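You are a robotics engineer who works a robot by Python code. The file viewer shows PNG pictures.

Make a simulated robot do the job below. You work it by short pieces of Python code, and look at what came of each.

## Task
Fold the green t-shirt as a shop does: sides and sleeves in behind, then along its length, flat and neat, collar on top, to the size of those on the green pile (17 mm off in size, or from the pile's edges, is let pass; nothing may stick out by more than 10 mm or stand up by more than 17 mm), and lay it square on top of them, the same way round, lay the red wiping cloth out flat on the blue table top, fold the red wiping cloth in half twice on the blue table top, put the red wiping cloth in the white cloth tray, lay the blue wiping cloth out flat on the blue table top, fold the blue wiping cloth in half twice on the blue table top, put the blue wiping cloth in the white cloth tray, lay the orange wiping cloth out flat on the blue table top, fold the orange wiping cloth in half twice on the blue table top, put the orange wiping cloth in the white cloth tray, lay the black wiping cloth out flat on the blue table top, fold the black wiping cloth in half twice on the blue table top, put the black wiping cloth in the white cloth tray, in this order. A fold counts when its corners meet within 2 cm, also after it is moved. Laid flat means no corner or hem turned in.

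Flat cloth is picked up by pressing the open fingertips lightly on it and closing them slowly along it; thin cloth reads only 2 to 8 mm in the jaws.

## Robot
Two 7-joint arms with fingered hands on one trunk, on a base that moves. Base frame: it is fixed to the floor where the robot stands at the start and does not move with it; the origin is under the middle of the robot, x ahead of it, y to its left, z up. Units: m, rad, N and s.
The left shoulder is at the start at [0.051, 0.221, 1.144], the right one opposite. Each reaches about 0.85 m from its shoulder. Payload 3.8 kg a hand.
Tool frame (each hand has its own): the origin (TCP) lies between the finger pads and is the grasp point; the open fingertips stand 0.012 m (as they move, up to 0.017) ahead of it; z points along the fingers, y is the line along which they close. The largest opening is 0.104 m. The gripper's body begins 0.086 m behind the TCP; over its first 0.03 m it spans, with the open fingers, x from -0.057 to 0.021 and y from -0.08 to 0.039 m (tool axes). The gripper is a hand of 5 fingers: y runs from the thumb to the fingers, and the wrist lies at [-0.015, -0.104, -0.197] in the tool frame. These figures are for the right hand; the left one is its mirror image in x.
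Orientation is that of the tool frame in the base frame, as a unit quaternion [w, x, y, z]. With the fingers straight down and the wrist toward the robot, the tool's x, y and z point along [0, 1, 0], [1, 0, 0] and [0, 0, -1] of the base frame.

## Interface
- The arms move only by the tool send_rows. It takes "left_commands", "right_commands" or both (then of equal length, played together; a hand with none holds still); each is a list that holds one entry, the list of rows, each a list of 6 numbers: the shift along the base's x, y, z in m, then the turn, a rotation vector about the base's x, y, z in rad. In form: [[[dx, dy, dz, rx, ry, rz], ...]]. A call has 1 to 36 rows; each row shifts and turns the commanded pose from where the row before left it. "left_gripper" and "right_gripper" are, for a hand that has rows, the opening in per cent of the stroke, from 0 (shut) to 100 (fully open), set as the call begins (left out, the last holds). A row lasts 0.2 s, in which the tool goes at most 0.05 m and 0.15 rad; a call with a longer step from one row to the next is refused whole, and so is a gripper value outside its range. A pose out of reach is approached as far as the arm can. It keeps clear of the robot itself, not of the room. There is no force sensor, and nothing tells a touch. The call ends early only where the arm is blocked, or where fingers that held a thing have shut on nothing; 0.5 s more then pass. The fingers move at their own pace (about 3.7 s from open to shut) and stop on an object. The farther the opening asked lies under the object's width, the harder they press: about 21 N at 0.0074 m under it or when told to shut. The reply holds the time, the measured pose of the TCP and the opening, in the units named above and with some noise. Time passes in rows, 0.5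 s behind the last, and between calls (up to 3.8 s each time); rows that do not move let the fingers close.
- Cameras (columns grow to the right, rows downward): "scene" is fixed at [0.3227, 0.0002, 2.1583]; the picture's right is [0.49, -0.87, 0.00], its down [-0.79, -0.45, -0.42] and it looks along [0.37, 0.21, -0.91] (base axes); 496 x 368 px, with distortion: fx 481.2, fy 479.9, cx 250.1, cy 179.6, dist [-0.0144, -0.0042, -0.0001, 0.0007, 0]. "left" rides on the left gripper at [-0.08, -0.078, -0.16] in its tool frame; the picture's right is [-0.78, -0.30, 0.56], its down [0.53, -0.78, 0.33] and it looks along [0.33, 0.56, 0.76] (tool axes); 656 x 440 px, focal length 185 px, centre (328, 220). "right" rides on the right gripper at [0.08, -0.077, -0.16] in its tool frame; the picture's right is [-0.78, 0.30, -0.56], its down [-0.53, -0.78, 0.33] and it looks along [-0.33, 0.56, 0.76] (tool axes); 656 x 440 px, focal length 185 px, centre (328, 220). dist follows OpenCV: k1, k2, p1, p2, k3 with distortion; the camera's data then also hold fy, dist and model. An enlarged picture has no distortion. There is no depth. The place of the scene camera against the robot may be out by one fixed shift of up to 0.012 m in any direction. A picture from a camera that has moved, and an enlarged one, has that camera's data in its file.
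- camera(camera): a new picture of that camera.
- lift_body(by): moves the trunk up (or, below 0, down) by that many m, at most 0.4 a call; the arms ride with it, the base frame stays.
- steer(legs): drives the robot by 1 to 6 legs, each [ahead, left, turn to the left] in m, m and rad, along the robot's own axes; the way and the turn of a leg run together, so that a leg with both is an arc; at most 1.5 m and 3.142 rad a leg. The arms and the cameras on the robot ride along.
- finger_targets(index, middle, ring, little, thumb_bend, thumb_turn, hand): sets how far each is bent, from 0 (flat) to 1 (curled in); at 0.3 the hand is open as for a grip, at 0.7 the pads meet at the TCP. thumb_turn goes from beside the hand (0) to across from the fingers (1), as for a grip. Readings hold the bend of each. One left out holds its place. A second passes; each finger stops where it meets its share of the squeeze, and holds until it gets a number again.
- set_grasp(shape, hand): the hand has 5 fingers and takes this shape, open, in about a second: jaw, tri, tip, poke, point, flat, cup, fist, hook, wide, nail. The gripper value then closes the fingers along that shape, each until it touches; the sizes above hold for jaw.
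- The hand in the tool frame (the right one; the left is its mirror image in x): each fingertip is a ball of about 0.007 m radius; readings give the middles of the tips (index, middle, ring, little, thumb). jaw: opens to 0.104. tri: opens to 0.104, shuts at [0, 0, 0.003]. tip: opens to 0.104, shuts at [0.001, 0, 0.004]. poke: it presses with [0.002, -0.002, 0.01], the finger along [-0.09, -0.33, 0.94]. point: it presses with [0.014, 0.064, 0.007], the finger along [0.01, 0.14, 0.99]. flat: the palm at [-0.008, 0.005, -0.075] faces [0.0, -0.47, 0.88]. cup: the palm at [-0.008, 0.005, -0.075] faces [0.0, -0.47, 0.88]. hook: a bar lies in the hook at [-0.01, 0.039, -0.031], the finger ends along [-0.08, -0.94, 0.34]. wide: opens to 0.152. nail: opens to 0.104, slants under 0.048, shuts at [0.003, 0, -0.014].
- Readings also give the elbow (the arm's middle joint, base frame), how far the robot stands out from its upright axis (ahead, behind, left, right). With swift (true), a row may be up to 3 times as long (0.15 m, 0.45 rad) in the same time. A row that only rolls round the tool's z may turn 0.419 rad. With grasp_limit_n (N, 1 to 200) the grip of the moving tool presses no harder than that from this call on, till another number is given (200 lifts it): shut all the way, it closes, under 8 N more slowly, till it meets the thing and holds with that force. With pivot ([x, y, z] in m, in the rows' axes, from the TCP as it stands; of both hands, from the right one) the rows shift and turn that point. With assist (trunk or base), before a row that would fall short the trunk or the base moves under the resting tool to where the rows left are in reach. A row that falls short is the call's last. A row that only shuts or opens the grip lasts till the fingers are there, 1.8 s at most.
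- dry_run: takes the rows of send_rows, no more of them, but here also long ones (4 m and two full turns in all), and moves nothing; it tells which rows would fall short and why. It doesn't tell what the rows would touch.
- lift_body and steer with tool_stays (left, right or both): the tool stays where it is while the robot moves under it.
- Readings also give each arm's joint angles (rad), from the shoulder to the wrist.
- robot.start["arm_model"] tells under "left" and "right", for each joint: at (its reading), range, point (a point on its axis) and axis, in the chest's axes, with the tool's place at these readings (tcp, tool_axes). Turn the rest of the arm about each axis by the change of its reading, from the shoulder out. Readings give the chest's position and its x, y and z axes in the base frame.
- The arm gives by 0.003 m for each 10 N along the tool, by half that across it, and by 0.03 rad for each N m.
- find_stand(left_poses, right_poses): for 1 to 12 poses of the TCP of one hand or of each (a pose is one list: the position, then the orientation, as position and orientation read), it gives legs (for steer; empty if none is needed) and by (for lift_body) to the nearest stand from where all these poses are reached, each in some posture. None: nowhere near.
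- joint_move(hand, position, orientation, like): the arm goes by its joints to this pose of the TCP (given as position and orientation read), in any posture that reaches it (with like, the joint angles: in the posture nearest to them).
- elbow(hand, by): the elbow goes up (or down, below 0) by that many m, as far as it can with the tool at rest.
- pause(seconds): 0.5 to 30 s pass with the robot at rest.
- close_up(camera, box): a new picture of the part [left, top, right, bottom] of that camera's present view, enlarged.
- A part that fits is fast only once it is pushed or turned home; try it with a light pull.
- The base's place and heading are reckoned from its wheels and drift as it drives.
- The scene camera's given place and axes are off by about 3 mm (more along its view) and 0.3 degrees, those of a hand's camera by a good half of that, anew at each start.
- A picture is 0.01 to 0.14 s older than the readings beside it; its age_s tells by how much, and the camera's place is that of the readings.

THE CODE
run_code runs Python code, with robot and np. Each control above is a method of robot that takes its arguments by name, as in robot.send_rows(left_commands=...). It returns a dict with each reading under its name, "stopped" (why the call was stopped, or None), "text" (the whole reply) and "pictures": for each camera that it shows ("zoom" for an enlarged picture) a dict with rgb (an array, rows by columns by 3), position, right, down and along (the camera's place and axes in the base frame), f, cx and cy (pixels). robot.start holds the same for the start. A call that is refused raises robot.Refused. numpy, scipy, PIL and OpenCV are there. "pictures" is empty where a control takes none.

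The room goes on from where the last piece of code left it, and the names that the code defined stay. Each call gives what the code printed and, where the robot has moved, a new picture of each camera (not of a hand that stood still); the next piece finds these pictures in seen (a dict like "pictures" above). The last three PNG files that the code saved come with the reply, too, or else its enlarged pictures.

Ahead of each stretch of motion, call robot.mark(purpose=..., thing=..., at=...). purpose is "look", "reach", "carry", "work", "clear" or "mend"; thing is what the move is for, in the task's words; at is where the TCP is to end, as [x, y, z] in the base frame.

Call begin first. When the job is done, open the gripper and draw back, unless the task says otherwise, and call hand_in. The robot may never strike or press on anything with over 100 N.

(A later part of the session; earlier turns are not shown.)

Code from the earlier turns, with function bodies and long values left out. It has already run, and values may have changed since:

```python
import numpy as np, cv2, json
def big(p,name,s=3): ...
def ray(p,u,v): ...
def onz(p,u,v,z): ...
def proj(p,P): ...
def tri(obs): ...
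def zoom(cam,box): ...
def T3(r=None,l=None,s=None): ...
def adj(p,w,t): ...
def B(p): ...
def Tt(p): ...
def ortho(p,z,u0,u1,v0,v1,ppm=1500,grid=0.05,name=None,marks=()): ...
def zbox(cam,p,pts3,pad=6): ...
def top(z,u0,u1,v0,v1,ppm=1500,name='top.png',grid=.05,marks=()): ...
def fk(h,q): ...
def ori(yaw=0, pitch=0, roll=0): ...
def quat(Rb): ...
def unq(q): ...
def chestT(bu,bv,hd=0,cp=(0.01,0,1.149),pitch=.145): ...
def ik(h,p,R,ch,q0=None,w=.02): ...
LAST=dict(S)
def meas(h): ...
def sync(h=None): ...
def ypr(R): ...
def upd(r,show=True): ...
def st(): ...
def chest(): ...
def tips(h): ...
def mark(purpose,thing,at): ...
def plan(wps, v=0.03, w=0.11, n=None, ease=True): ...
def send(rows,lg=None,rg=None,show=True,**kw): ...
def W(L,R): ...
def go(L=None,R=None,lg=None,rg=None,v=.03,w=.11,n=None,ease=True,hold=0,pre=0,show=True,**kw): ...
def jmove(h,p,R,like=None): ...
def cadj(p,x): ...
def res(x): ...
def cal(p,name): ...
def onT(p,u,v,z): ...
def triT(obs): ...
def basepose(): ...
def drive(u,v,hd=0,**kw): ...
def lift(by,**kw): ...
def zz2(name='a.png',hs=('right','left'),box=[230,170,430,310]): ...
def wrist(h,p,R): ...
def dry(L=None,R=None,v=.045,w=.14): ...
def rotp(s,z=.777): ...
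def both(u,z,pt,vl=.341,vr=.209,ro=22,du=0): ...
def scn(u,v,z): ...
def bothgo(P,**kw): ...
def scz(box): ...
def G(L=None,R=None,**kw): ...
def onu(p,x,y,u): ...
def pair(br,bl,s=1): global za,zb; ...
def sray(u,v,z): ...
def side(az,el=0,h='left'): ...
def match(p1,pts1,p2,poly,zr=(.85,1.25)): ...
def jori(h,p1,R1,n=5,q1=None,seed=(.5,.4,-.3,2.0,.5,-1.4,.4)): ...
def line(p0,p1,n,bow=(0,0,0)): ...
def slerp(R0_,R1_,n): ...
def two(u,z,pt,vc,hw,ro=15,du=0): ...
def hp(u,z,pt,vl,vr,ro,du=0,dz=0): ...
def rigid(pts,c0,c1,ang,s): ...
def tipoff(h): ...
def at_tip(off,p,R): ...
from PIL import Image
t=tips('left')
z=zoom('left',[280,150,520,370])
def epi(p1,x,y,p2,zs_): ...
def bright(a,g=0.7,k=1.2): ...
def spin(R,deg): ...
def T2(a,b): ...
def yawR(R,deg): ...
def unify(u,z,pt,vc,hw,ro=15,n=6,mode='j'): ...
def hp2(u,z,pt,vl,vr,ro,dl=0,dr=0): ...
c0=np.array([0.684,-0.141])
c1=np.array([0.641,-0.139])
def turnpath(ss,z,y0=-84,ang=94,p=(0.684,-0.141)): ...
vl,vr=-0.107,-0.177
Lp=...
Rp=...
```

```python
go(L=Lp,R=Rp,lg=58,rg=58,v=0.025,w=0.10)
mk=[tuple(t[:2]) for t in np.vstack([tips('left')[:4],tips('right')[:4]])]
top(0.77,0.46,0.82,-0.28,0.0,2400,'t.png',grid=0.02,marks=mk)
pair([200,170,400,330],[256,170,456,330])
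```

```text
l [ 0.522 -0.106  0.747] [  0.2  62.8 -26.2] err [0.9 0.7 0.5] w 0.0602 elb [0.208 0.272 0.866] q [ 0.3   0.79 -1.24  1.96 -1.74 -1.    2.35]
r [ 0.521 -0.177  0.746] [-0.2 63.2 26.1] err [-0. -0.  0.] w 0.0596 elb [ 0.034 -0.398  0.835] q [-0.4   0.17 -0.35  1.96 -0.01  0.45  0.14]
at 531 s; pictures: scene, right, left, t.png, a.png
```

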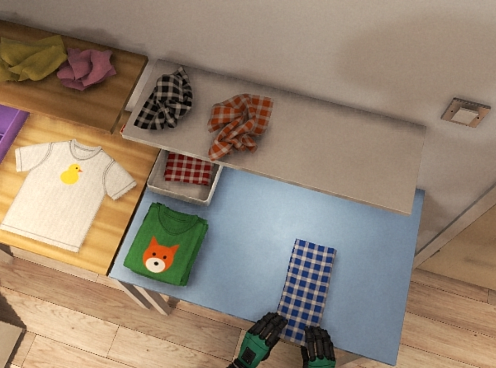

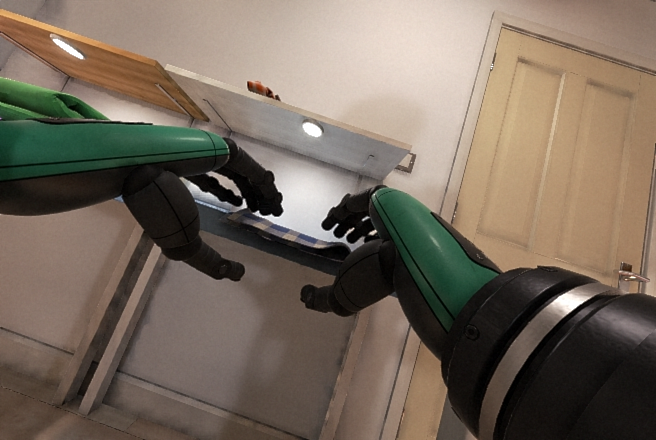

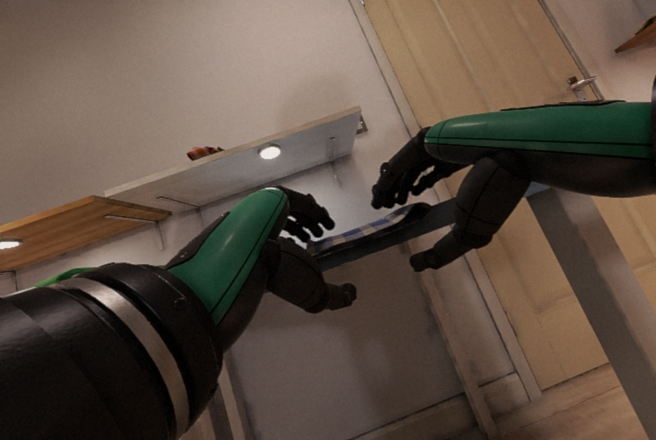

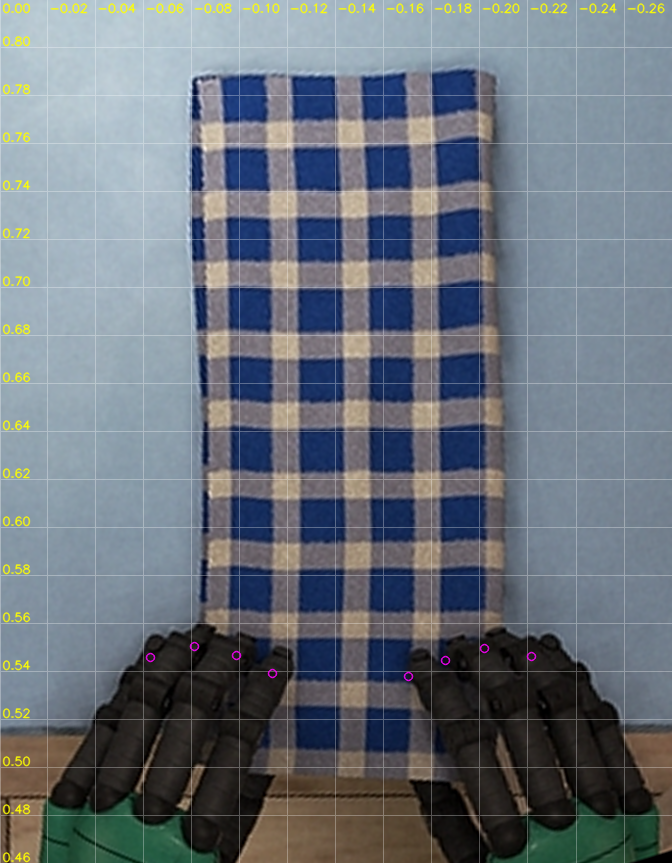

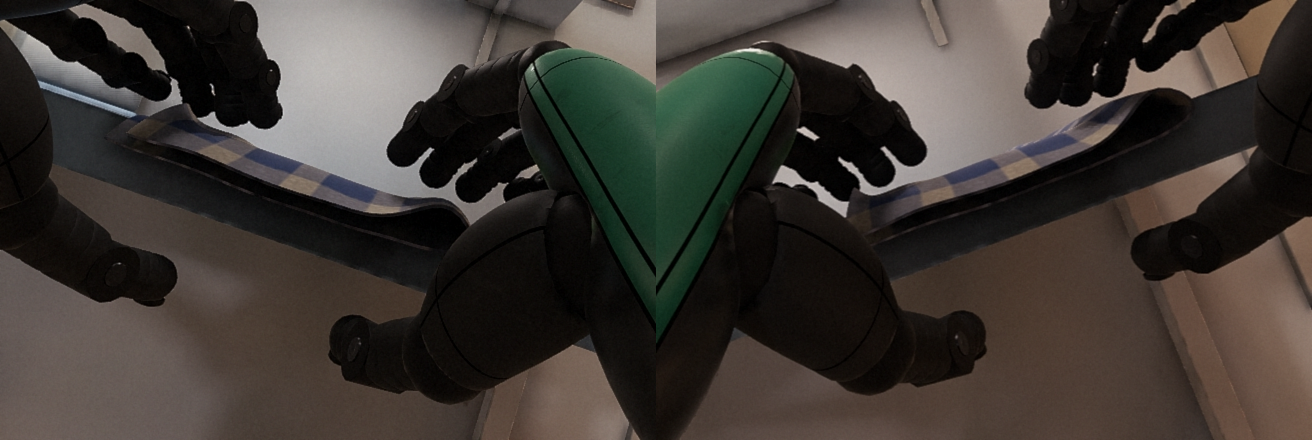

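```python
go(*[[x] for x in hp(.510,.771,63,vl,vr,26)],lg=0,rg=0,n=11,ease=False,hold=2)
top(0.764,0.46,0.82,-0.28,0.0,2400,'t.png',grid=0.02)
pair([230,190,400,310],[256,190,426,310]); print(LAST['left_bend'],LAST['right_bend'])
```

```text
l [ 0.51  -0.106  0.772] [  0.2  62.8 -26.2] err [0.4 1.2 1.4] w 0.0 elb [0.201 0.281 0.875] q [ 0.27  0.84 -1.22  2.07 -1.7  -0.99  2.27]
r [ 0.51  -0.177  0.771] [ 0.  63.2 25.8] err [ 0.2 -0.2  0.4] w 0.0 elb [ 0.018 -0.4    0.845] q [-0.46  0.18 -0.35  2.07 -0.01  0.4   0.13]
[0.69, 0.7, 0.72, 0.46, 0.7, 1.0] [0.7, 0.71, 0.72, 0.72, 0.7, 1.0]
at 534 s; pictures: scene, right, left, t.png, a.png
```

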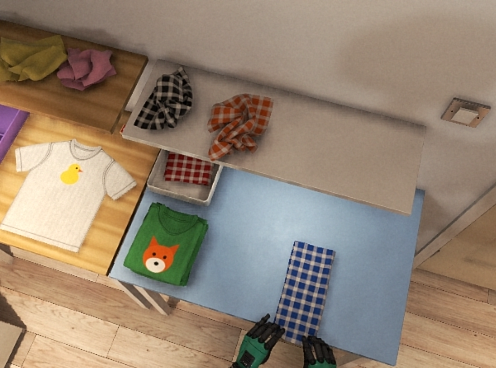

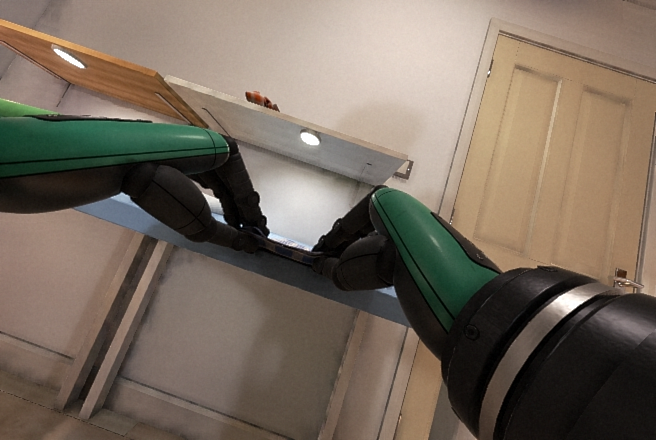

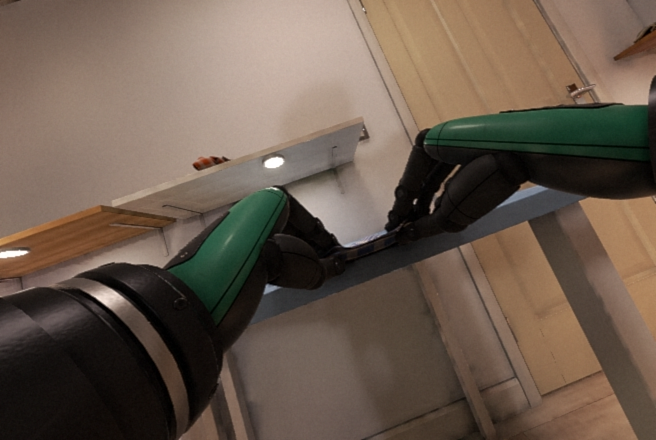

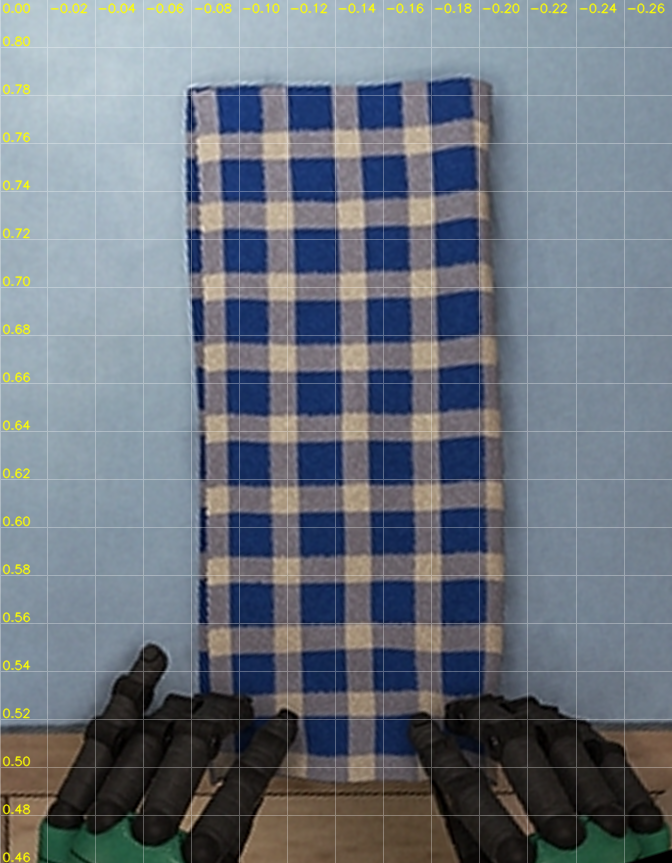

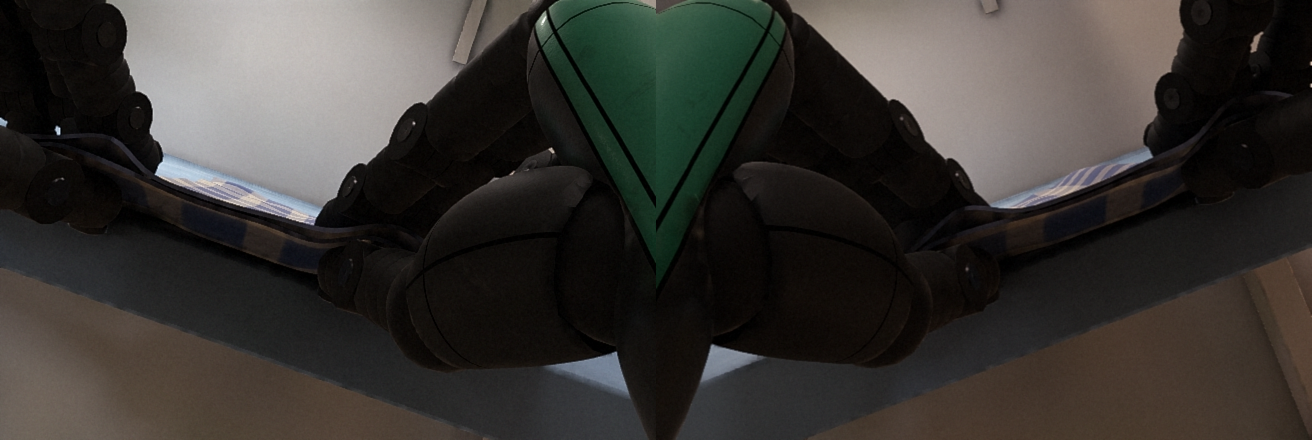

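```python
mark('work','blue wiping cloth',(0.752,-0.172,0.786))
A=[(.52,.792,57),(.555,.828,43),(.605,.856,22),(.66,.858,0),(.715,.825,-15),(.742,.796,-23)]
P=[hp2(u,z,pt,vl+0.005*s,vr+0.005*s,26) for (u,z,pt),s in zip(A,[.1,.3,.6,.8,1,1])]
bothgo(P,lg=0,rg=0,v=0.02,w=0.09)
top(0.766,0.60,0.82,-0.26,-0.02,3600,'t.png',grid=0.02)
pair([200,170,400,340],[256,170,456,340]); print(LAST['left_bend'],LAST['right_bend'])
```

```text
dry ok
l [ 0.742 -0.101  0.797] [  0.3 -22.9 -25.8] err [0.3 1.4 1.2] w 0.0 elb [0.431 0.166 0.965] q [ 1.26  0.37 -0.96  1.17  1.1  -1.28  0.83]
r [ 0.742 -0.172  0.796] [ -0.1 -22.9  25.8] err [ 0.1 -0.1  0.5] w 0.0 elb [ 0.418 -0.402  0.928] q [ 1.11  0.2  -0.62  1.15  0.8  -1.43  0.71]
[0.69, 0.7, 0.72, 0.45, 0.7, 1.0] [0.68, 0.71, 0.72, 0.72, 0.7, 1.0]
at 539 s; pictures: scene, right, left, t.png, a.png
```

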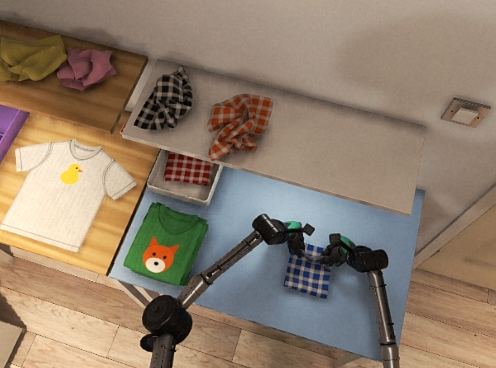

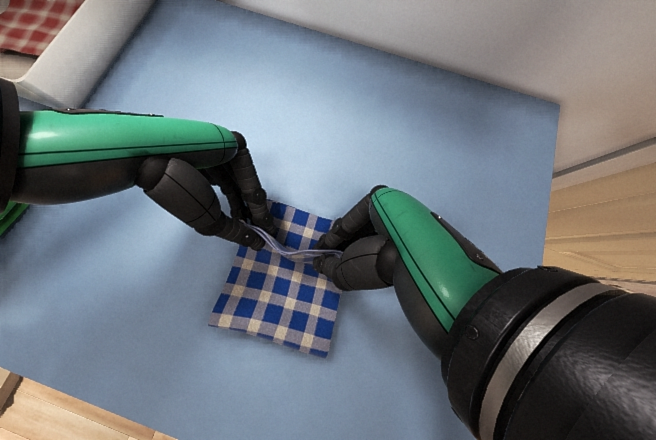

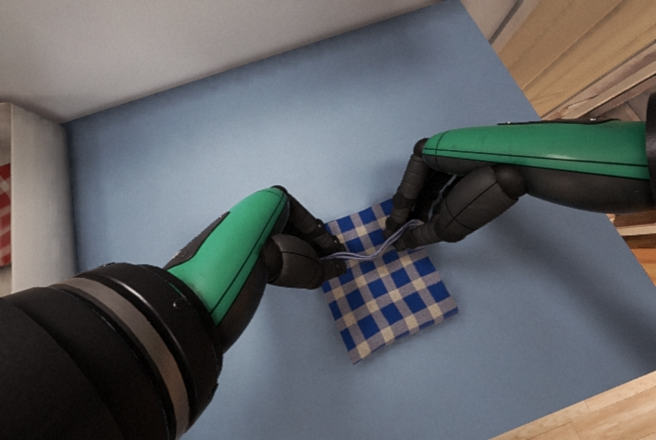

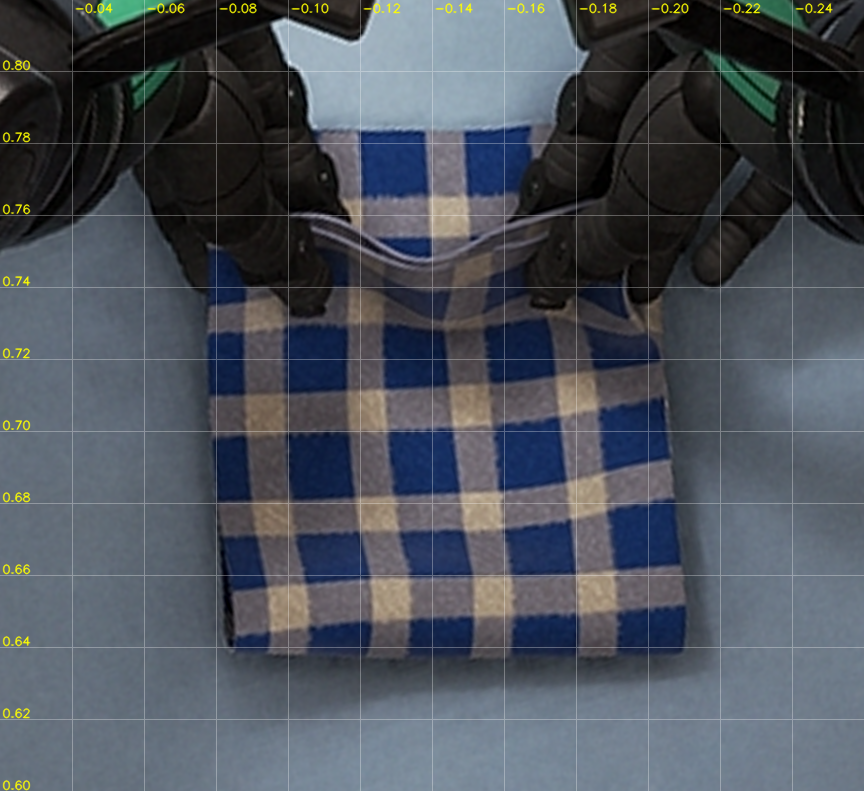

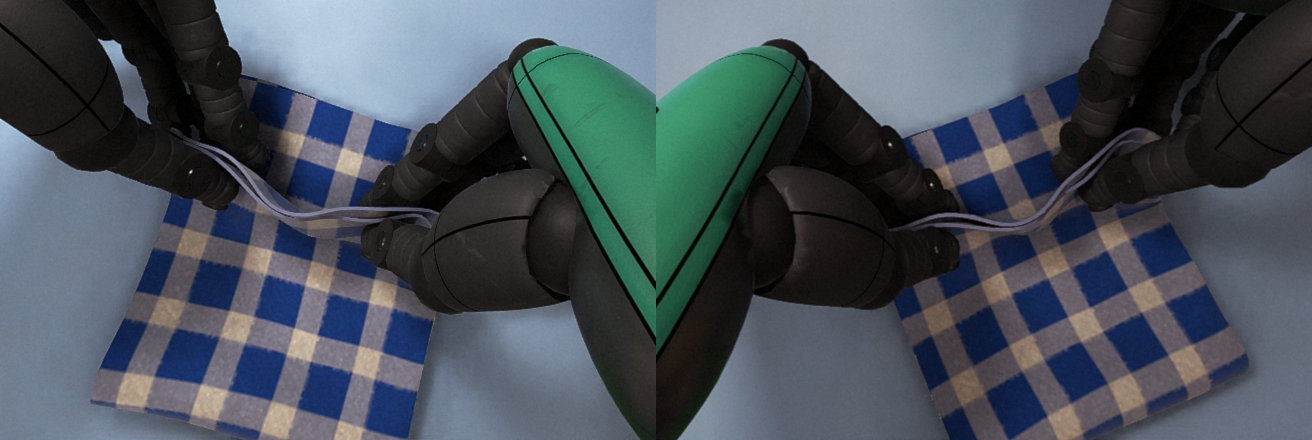

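```python
vl,vr=-0.104,-0.176
bothgo([hp2(.760,.788,-24,vl,vr,26,0.003,-0.003)],n=5)
top(0.766,0.60,0.82,-0.26,-0.02,3600,'t.png',grid=0.02); print(tips('left')[:,2],tips('right')[:,2])
```

```text
dry ok
l [ 0.763 -0.103  0.789] [  0.2 -23.6 -26. ] err [0.2 0.6 1.3] w 0.0 elb [0.441 0.142 0.973] q [ 1.3   0.29 -0.96  0.99  1.11 -1.25  0.74]
r [ 0.757 -0.175  0.788] [  0.1 -24.   26. ] err [-0.3  0.7  0. ] w 0.0 elb [ 0.426 -0.392  0.94 ] q [ 1.16  0.16 -0.61  1.02  0.82 -1.4   0.65]
[0.788 0.779 0.779 0.765 0.79 ] [0.785 0.78  0.777 0.78  0.788]
at 540 s; pictures: scene, right, left, t.png
```

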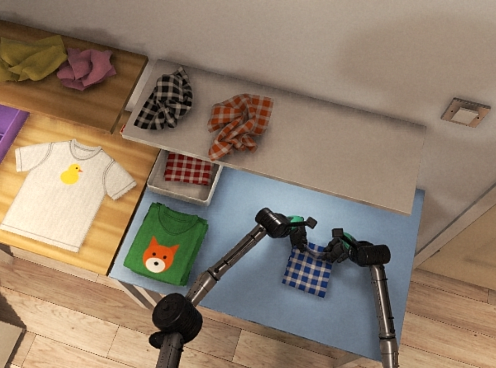

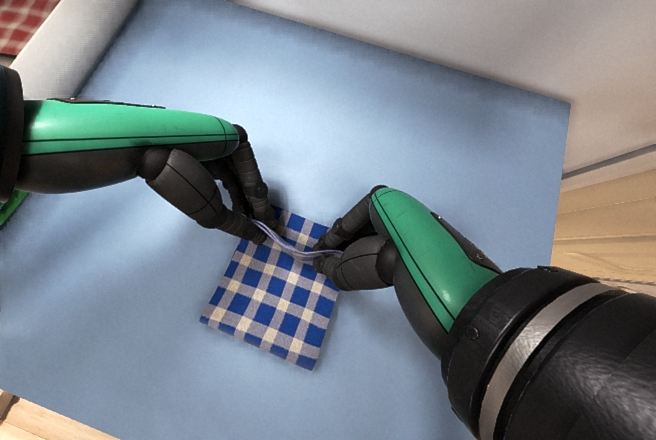

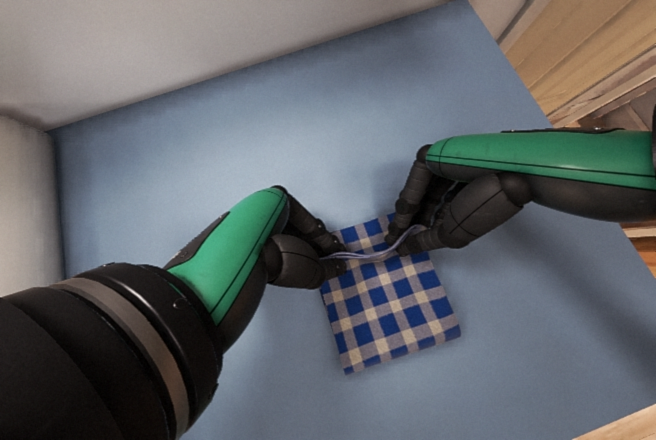

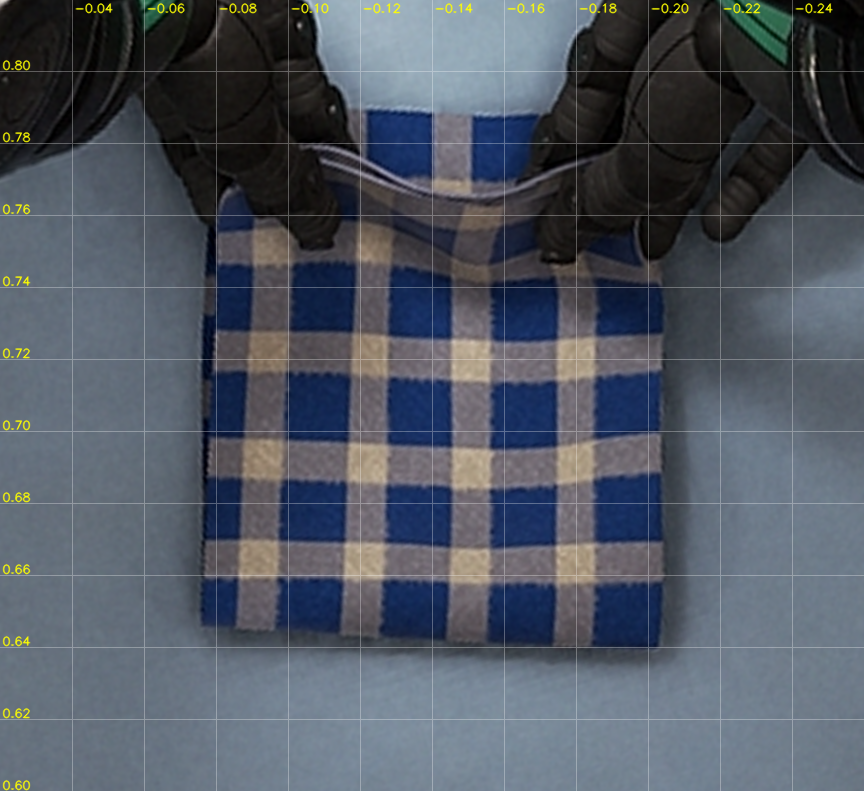

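```python
mark('clear','blue wiping cloth',(0.815,vr,0.791))
P=[hp2(.768,.790,-20,vl,vr,25,0.003,-0.003),hp2(.788,.790,-8,vl,vr,24,0.002,-0.002),hp2(.812,.791,2,vl+0.002,vr-0.002,23)]
bothgo(P,lg=26,rg=26,pre=3,v=0.010,w=0.06)
top(0.766,0.60,0.84,-0.26,-0.02,3600,'t.png',grid=0.02)
pair([200,200,400,350],[256,200,456,350])
```

```text
dry ok
l [ 0.812 -0.101  0.791] [ -0.   2. -23.] err [0.5 0.7 0.5] w 0.0291 elb [0.423 0.166 0.952] q [ 1.22  0.38 -1.    1.19  0.8  -0.9   0.82]
r [ 0.812 -0.178  0.791] [ 0.2  2.1 22.9] err [0.2 0.3 0. ] w 0.028 elb [ 0.406 -0.406  0.915] q [ 1.05  0.22 -0.65  1.18  0.6  -1.02  0.62]
at 544 s; pictures: scene, right, left, t.png, a.png
```

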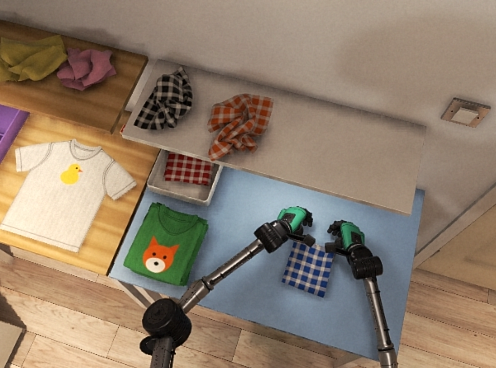

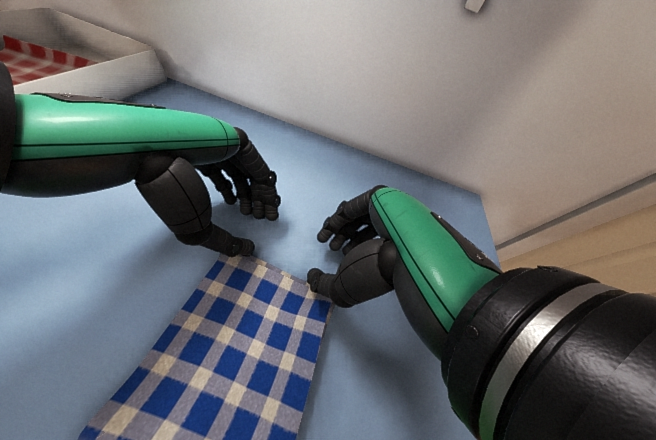

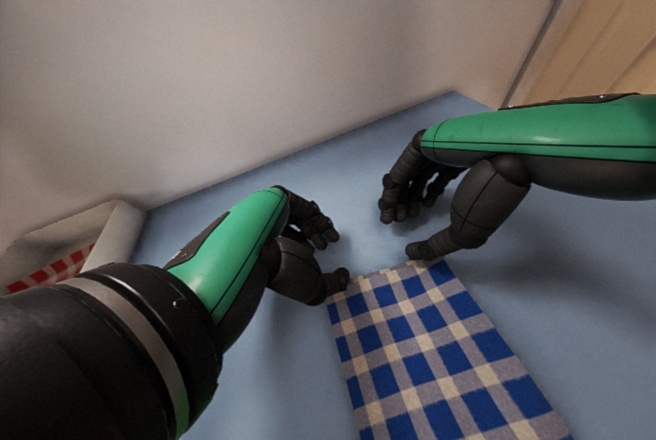

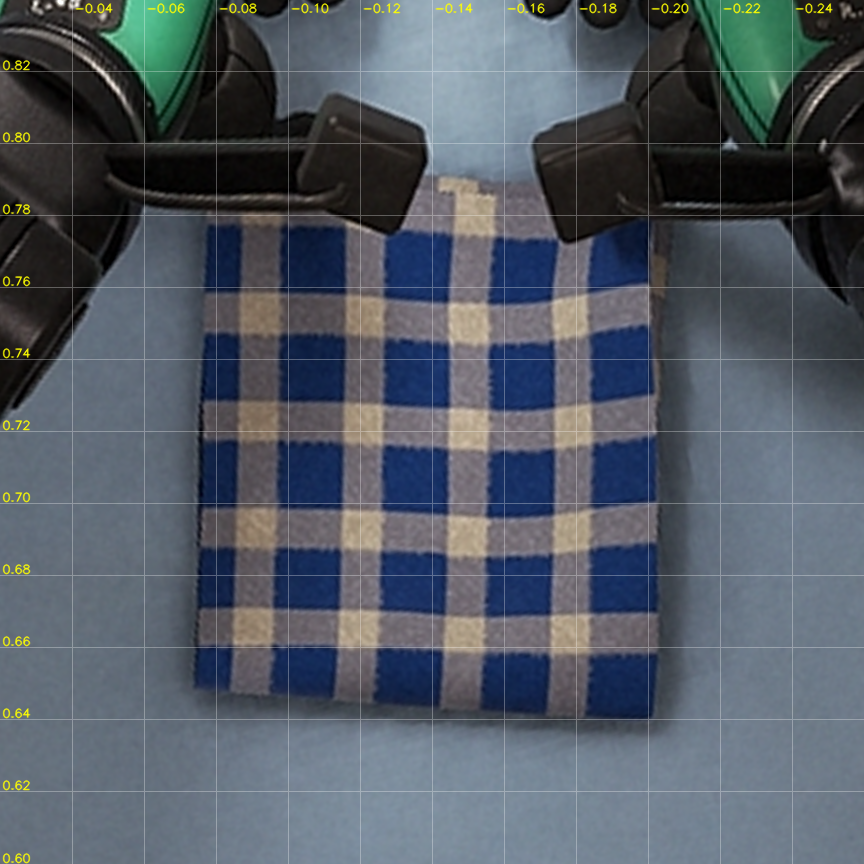

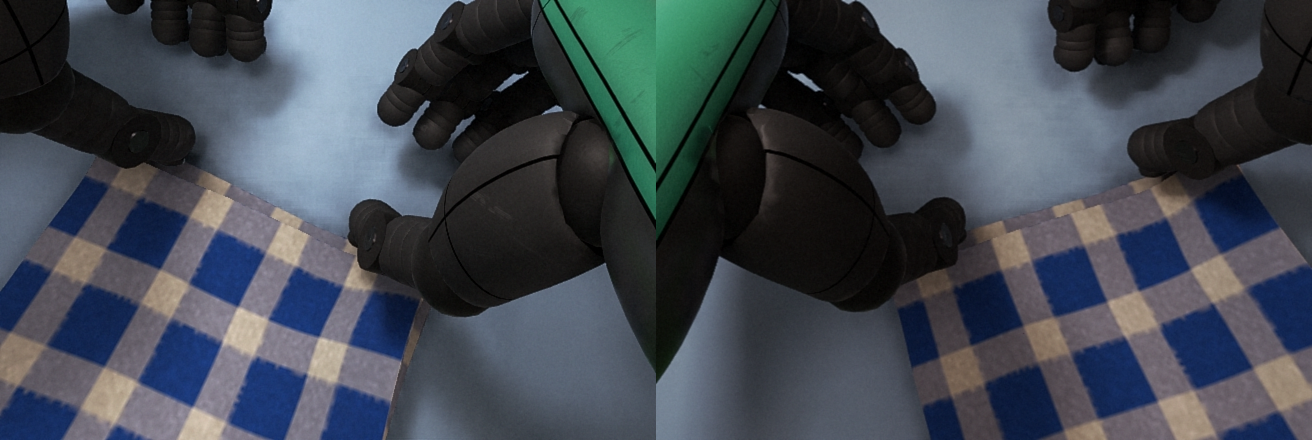

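```python
mark('reach','blue wiping cloth',(0.717,-0.149,0.77))
Rp=[((0.808,-0.19,0.815),ori(0,8,20)),((0.74,-0.29,0.85),ori(3,26,10)),((0.665,-0.37,0.865),ori(5,36,0))]
Lp=[((0.805,-0.095,0.817),ori(-8,4,-19)),((0.765,-0.105,0.826),ori(-38,3,-9)),((0.724,-0.140,0.806),ori(-66,1,-1)),((0.717,-0.149,0.787),ori(-70,1))]
if dry(Lp,Rp): go(L=Lp,R=Rp,lg=62,rg=45,n=14,show=False)
z=zoom('left',[260,150,520,400]); ortho(z,0.765,0.63,0.82,-0.23,-0.05,4000,0.02,'a.png',marks=[tuple(t[:2]) for t in tips('left')])
c0=np.array([0.7175,-0.139]); c1=np.array([0.551,-0.04])
def turnpath(ss,z,y0=-70,ang=98.5,p=(0.717,-0.149)):
    return [((*rigid([p],c0,c1,ang,s)[0],z),ori(y0+ang*s,1)) for s in ss]
go(L=turnpath([0],0.7697),n=4,show=False); print(tips('left')); st()
print(turnpath([1],0.77)[0][0])
```

```text
Traceback (most recent call last):
  File "code185", line 4, in <module>
    if dry(Lp,Rp): go(L=Lp,R=Rp,lg=62,rg=45,n=14,show=False)
       ~~~^^^^^^^
  File "code35", line 4, in dry
    rows=plan(W(L,R),v,w,None,False)
  File "code7", line 32, in plan
    d=[max(max(np.linalg.norm(P[h][i+1]-P[h][i])/v,Ro.from_matrix(Q[h][i+1]@Q[h][i].T).magnitude()/w,.05) for h in hs) for i in range(K)]
       ~~~^^^^^^^^^^^^^^^^^^^^^^^^^^^^^^^^^^^^^^^^^^^^^^^^^^^^^^^^^^^^^^^^^^^^^^^^^^^^^^^^^^^^^^^^^^^^^^^^^^^^^^^^^^^^
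  File "code7", line 32, in <genexpr>
    d=[max(max(np.linalg.norm(P[h][i+1]-P[h][i])/v,Ro.from_matrix(Q[h][i+1]@Q[h][i].T).magnitude()/w,.05) for h in hs) for i in range(K)]
                              ~~~~^^^^^
IndexError: list index out of range
at 544 s; pictures: none, as the robot has not moved
```

```python
Rp=[((0.808,-0.19,0.815),ori(0,8,20)),((0.75,-0.27,0.845),ori(3,23,11)),((0.69,-0.345,0.86),ori(5,33,3)),((0.665,-0.37,0.865),ori(5,36,0))]
assert dry(Lp,Rp)
go(L=Lp,R=Rp,lg=62,rg=45,n=14,show=False)
z=zoom('left',[260,150,520,400]); ortho(z,0.765,0.63,0.82,-0.23,-0.05,4000,0.02,'a.png',marks=[tuple(t[:2]) for t in tips('left')])
c0=np.array([0.7175,-0.139]); c1=np.array([0.551,-0.04])
def turnpath(ss,z,y0=-70,ang=98.5,p=(0.717,-0.149)):
    return [((*rigid([p],c0,c1,ang,s)[0],z),ori(y0+ang*s,1)) for s in ss]
go(L=turnpath([0],0.7697),n=4,show=False); print(tips('left')); st()
print(turnpath([1],0.77)[0][0])
```

```text
dry ok
[[ 0.725 -0.187  0.769]
 [ 0.741 -0.181  0.769]
 [ 0.758 -0.176  0.772]
 [ 0.772 -0.171  0.786]
 [ 0.703 -0.109  0.769]]
l [ 0.717 -0.148  0.773] [-70.    0.9  -0. ] err [0.3 0.5 3.1] w 0.0633 elb [0.432 0.156 0.963] q [ 1.27  0.35 -1.1   1.19  1.37 -1.06 -0.58]
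r [ 0.664 -0.369  0.865] [ 5.1 36.3 -0.1] err [-0.6  0.6 -0. ] w 0.0462 elb [ 0.204 -0.597  0.919] q [ 0.22  0.97 -0.28  2.26  0.03 -0.78  0.95]
(np.float64(0.560964063339184), np.float64(-0.03901641382038491), 0.77)
at 548 s; pictures: scene, right, left, a.png
```

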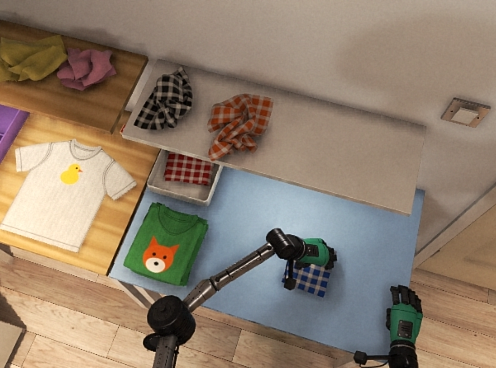

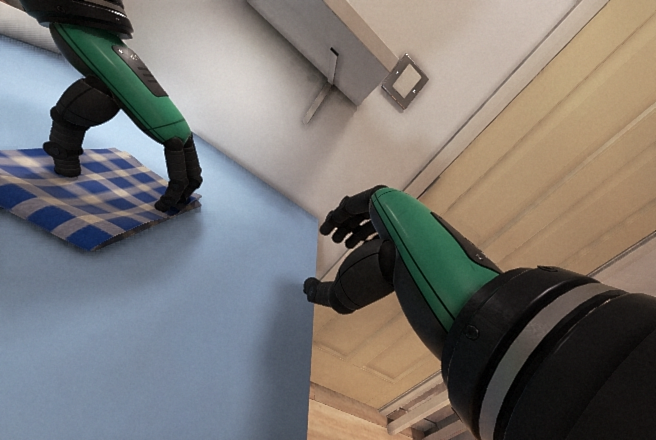

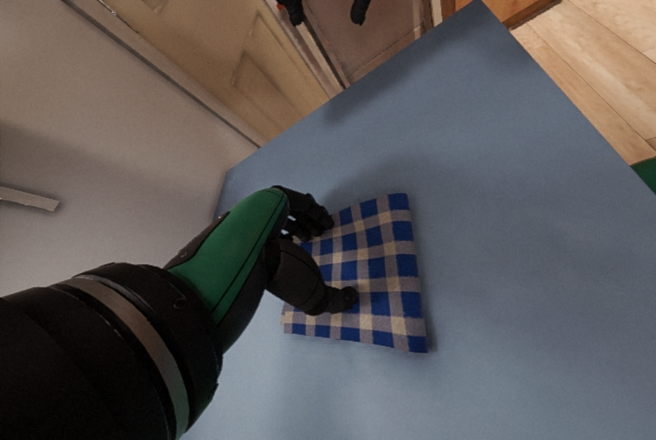

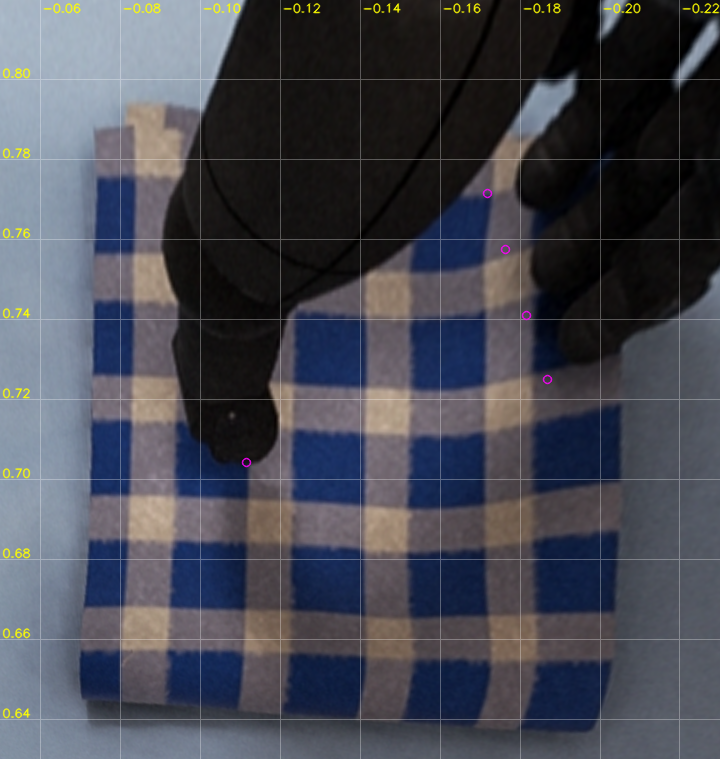

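```python
mark('work','blue wiping cloth',(0.561,-0.039,0.77))
G(L=turnpath(np.linspace(0.1,1,10),0.7698),n=18)
top(0.762,0.45,0.70,-0.17,0.10,2600,'t.png',grid=0.02)
z=zoom('left',[260,150,520,400]); Image.fromarray(z['rgb']).save('b.png')
```

```text
dry ok
l [ 0.562 -0.039  0.773] [28.3  0.8  0.1] err [ 0.9 -0.3  3.7] w 0.0473 elb [0.349 0.224 0.898] q [ 0.89  0.6  -1.09  2.16  0.22 -1.92  1.56]
r [ 0.665 -0.369  0.865] [ 5.1 36.3  0. ] err [-0.4  0.5 -0.1] w 0.0462 elb [ 0.204 -0.596  0.918] q [ 0.22  0.98 -0.28  2.26  0.03 -0.78  0.95]
at 553 s; pictures: scene, left, t.png, b.png
```

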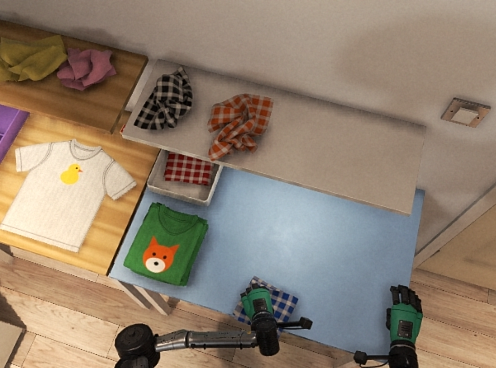

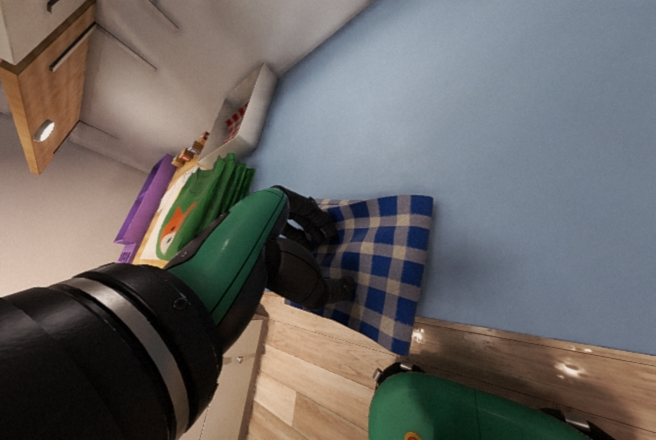

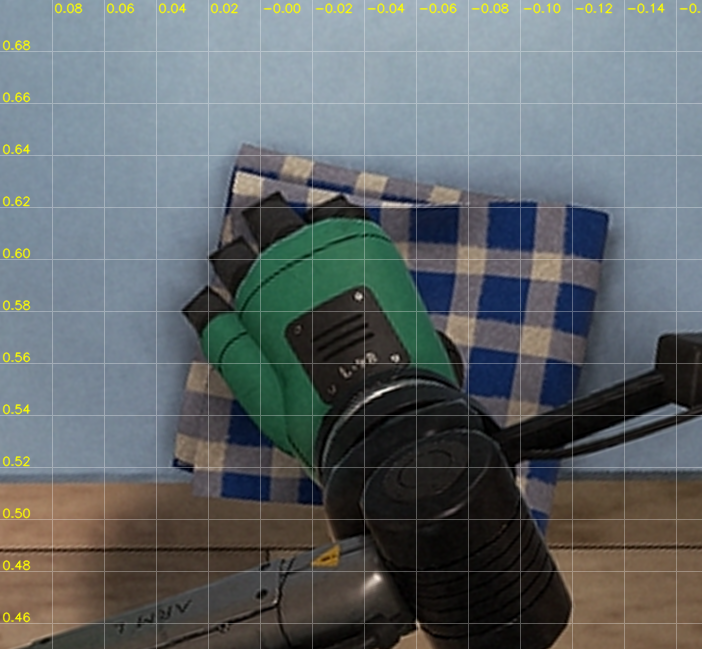

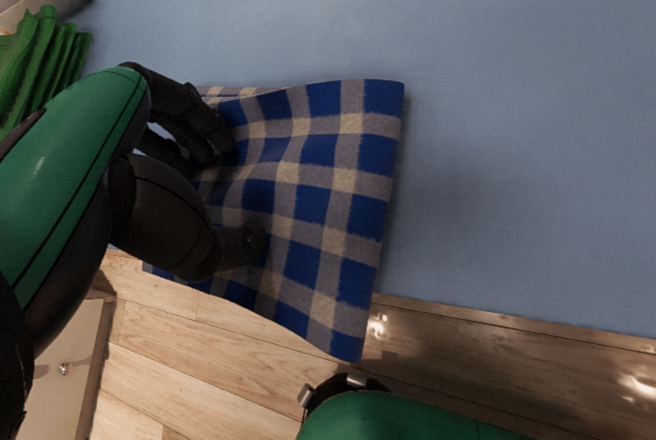

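```python
print(LAST['left_bend']); print(tips('left'))
G(L=[((0.563,-0.036,0.7703),ori(41,1))],lg=60,n=6)
print(LAST['left_bend']); print(tips('left'))
top(0.762,0.45,0.70,-0.17,0.10,2600,'t.png',grid=0.02)
z=zoom('left',[260,150,520,400]); Image.fromarray(z['rgb']).save('b.png')
```

```text
[0.52, 0.51, 0.56, 0.56, 0.52, 0.99]
[[ 0.592 -0.03   0.77 ]
 [ 0.585 -0.015  0.769]
 [ 0.571 -0.002  0.773]
 [ 0.566  0.012  0.787]
 [ 0.535 -0.056  0.77 ]]
dry ok
l [ 0.563 -0.035  0.773] [40.9  0.9 -0.2] err [0.2 0.7 2.5] w 0.0619 elb [0.383 0.221 0.93 ] q [ 1.09  0.59 -1.28  2.09  0.39 -2.01  1.89]
r [ 0.664 -0.369  0.865] [ 5.1 36.3  0. ] err [-0.6  0.6 -0. ] w 0.0462 elb [ 0.204 -0.596  0.918] q [ 0.22  0.98 -0.28  2.26  0.03 -0.78  0.95]
[0.46, 0.46, 0.46, 0.46, 0.47, 0.99]
[[ 0.595 -0.015  0.769]
 [ 0.584 -0.002  0.769]
 [ 0.574  0.011  0.773]
 [ 0.566  0.023  0.786]
 [ 0.532 -0.063  0.77 ]]
at 555 s; pictures: scene, left, t.png, b.png
```

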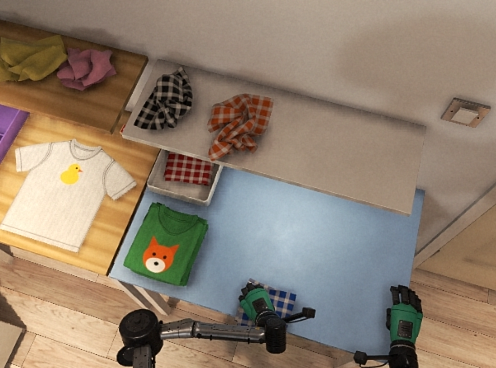

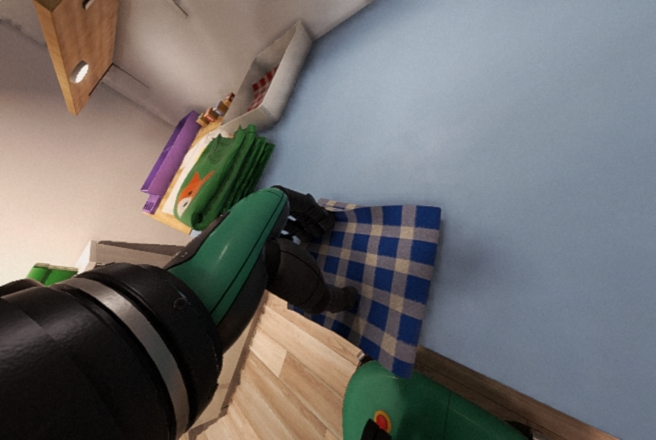

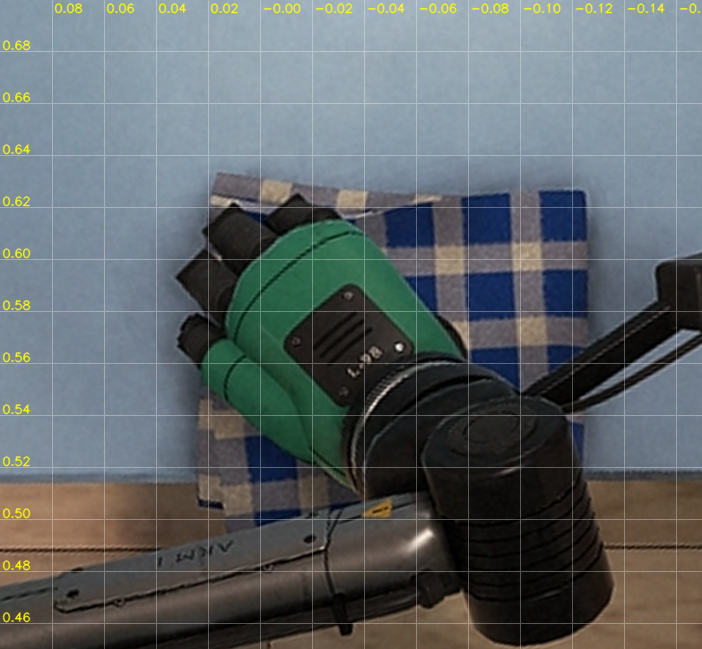

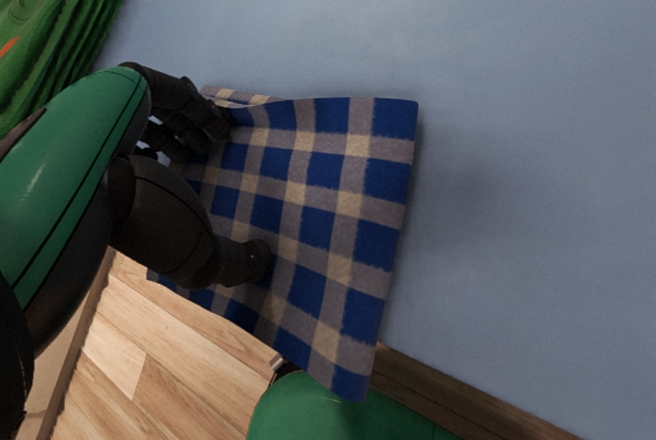

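```python
mark('reach','blue wiping cloth',(0.521,-0.025,0.746))
vv=-0.025; ro=-14
Lp=[((0.563,-0.036,0.79),ori(38,5)),((0.555,-0.035,0.817),ori(22,24,ro*0.4)),((0.515,-0.028,0.812),ori(8,46,ro*0.8)),((0.480,vv,0.782),ori(0,59,ro))]
G(L=Lp,v=0.03,w=0.12)
top(0.764,0.47,0.66,-0.15,0.06,4200,'t.png',grid=0.01)
z=zoom('left',[270,170,440,300]); Image.fromarray(bright(z['rgb'])).save('b.png')
```

```text
dry ok
l [ 0.481 -0.024  0.783] [  0.2  59.2 -14.2] err [0.8 1.  1.4] w 0.063 elb [0.298 0.317 0.961] q [ 1.05  1.02 -2.15  2.28 -1.34 -1.59  2.16]
r [ 0.665 -0.369  0.865] [ 5.1 36.3 -0.1] err [-0.1  0.7  0.4] w 0.0462 elb [ 0.204 -0.597  0.919] q [ 0.22  0.97 -0.28  2.26  0.03 -0.78  0.95]
at 558 s; pictures: scene, left, t.png, b.png
```

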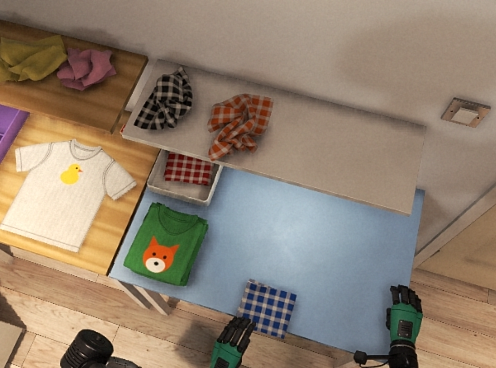

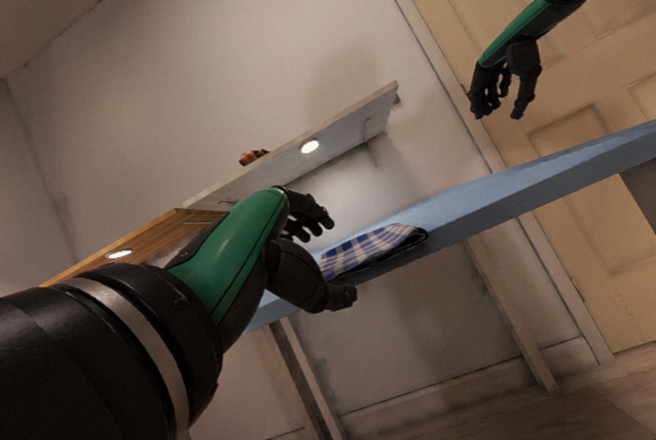

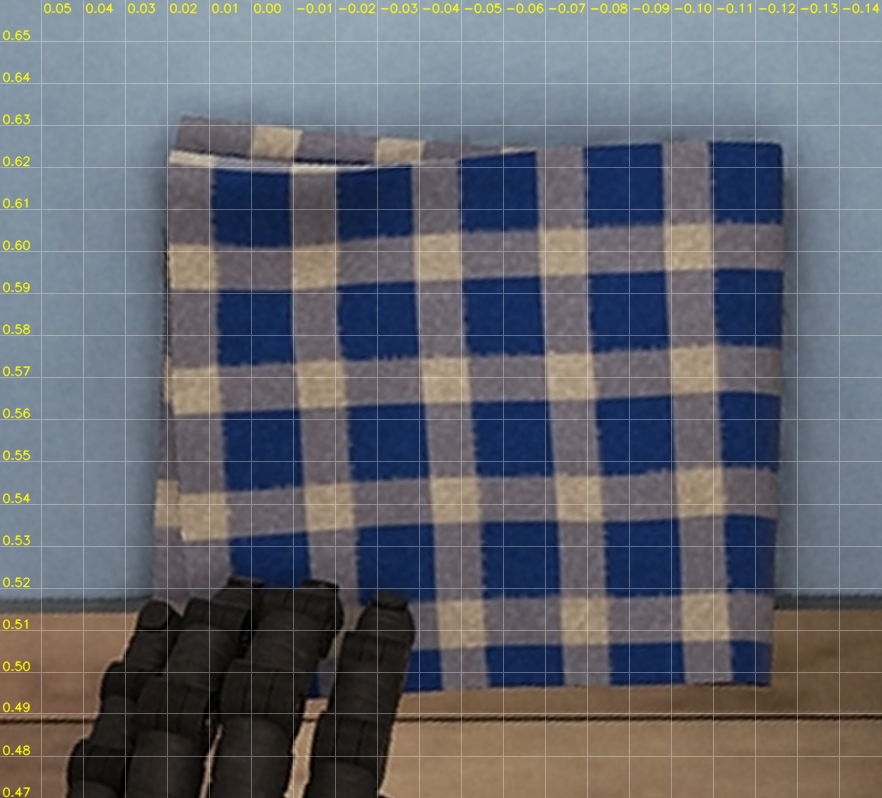

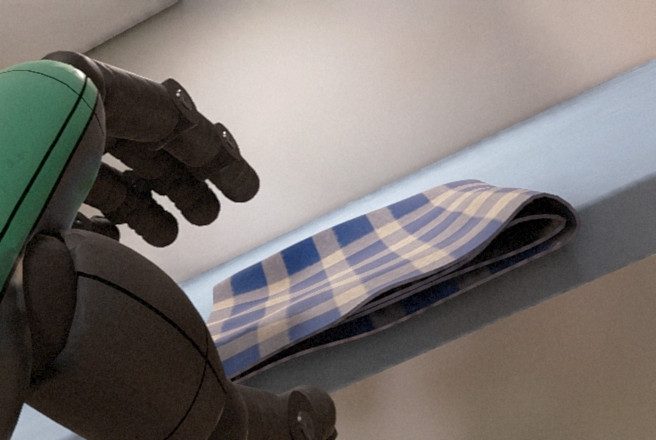

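```python
TL=tipoff('left'); Rm=ori(-4,2,0)
pth=np.array([0.529,0.0235,0.7665])
mark('mend','blue wiping cloth',at_tip(TL[4],pth,Rm)[0])
Lp=[((0.505,-0.012,0.815),ori(-1,44,-10)),((0.55,0.012,0.815),ori(-3,18,-3)),at_tip(TL[4],pth+[0,0,0.014],Rm)]
G(L=Lp,lg=56,v=0.03,w=0.12)
z=zoom('left',[270,200,400,350]); t=tips('left'); print(t)
ortho(z,0.762,0.48,0.64,-0.04,0.06,5500,0.01,'t.png',marks=[tuple(x[:2]) for x in t])
Image.fromarray(bright(z['rgb'])).save('b.png')
```

```text
left hand would fall short: row 2, 3, 4, 5, 6, 7 (row 2: joint 4 at its end (1 is at the shoulder); short by 0.004 m and 0.017 rad; another posture of the arm reaches the last pose; with assist the robot looks for a place from which the rows are in reach)
Traceback (most recent call last):
  File "code190", line 5, in <module>
    G(L=Lp,lg=56,v=0.03,w=0.12)
    ~^^^^^^^^^^^^^^^^^^^^^^^^^^
  File "code66", line 3, in G
    if not dry(L,R): raise RuntimeError('dry')
                     ^^^^^^^^^^^^^^^^^^^^^^^^^
RuntimeError: dry
at 558 s; pictures: scene
```

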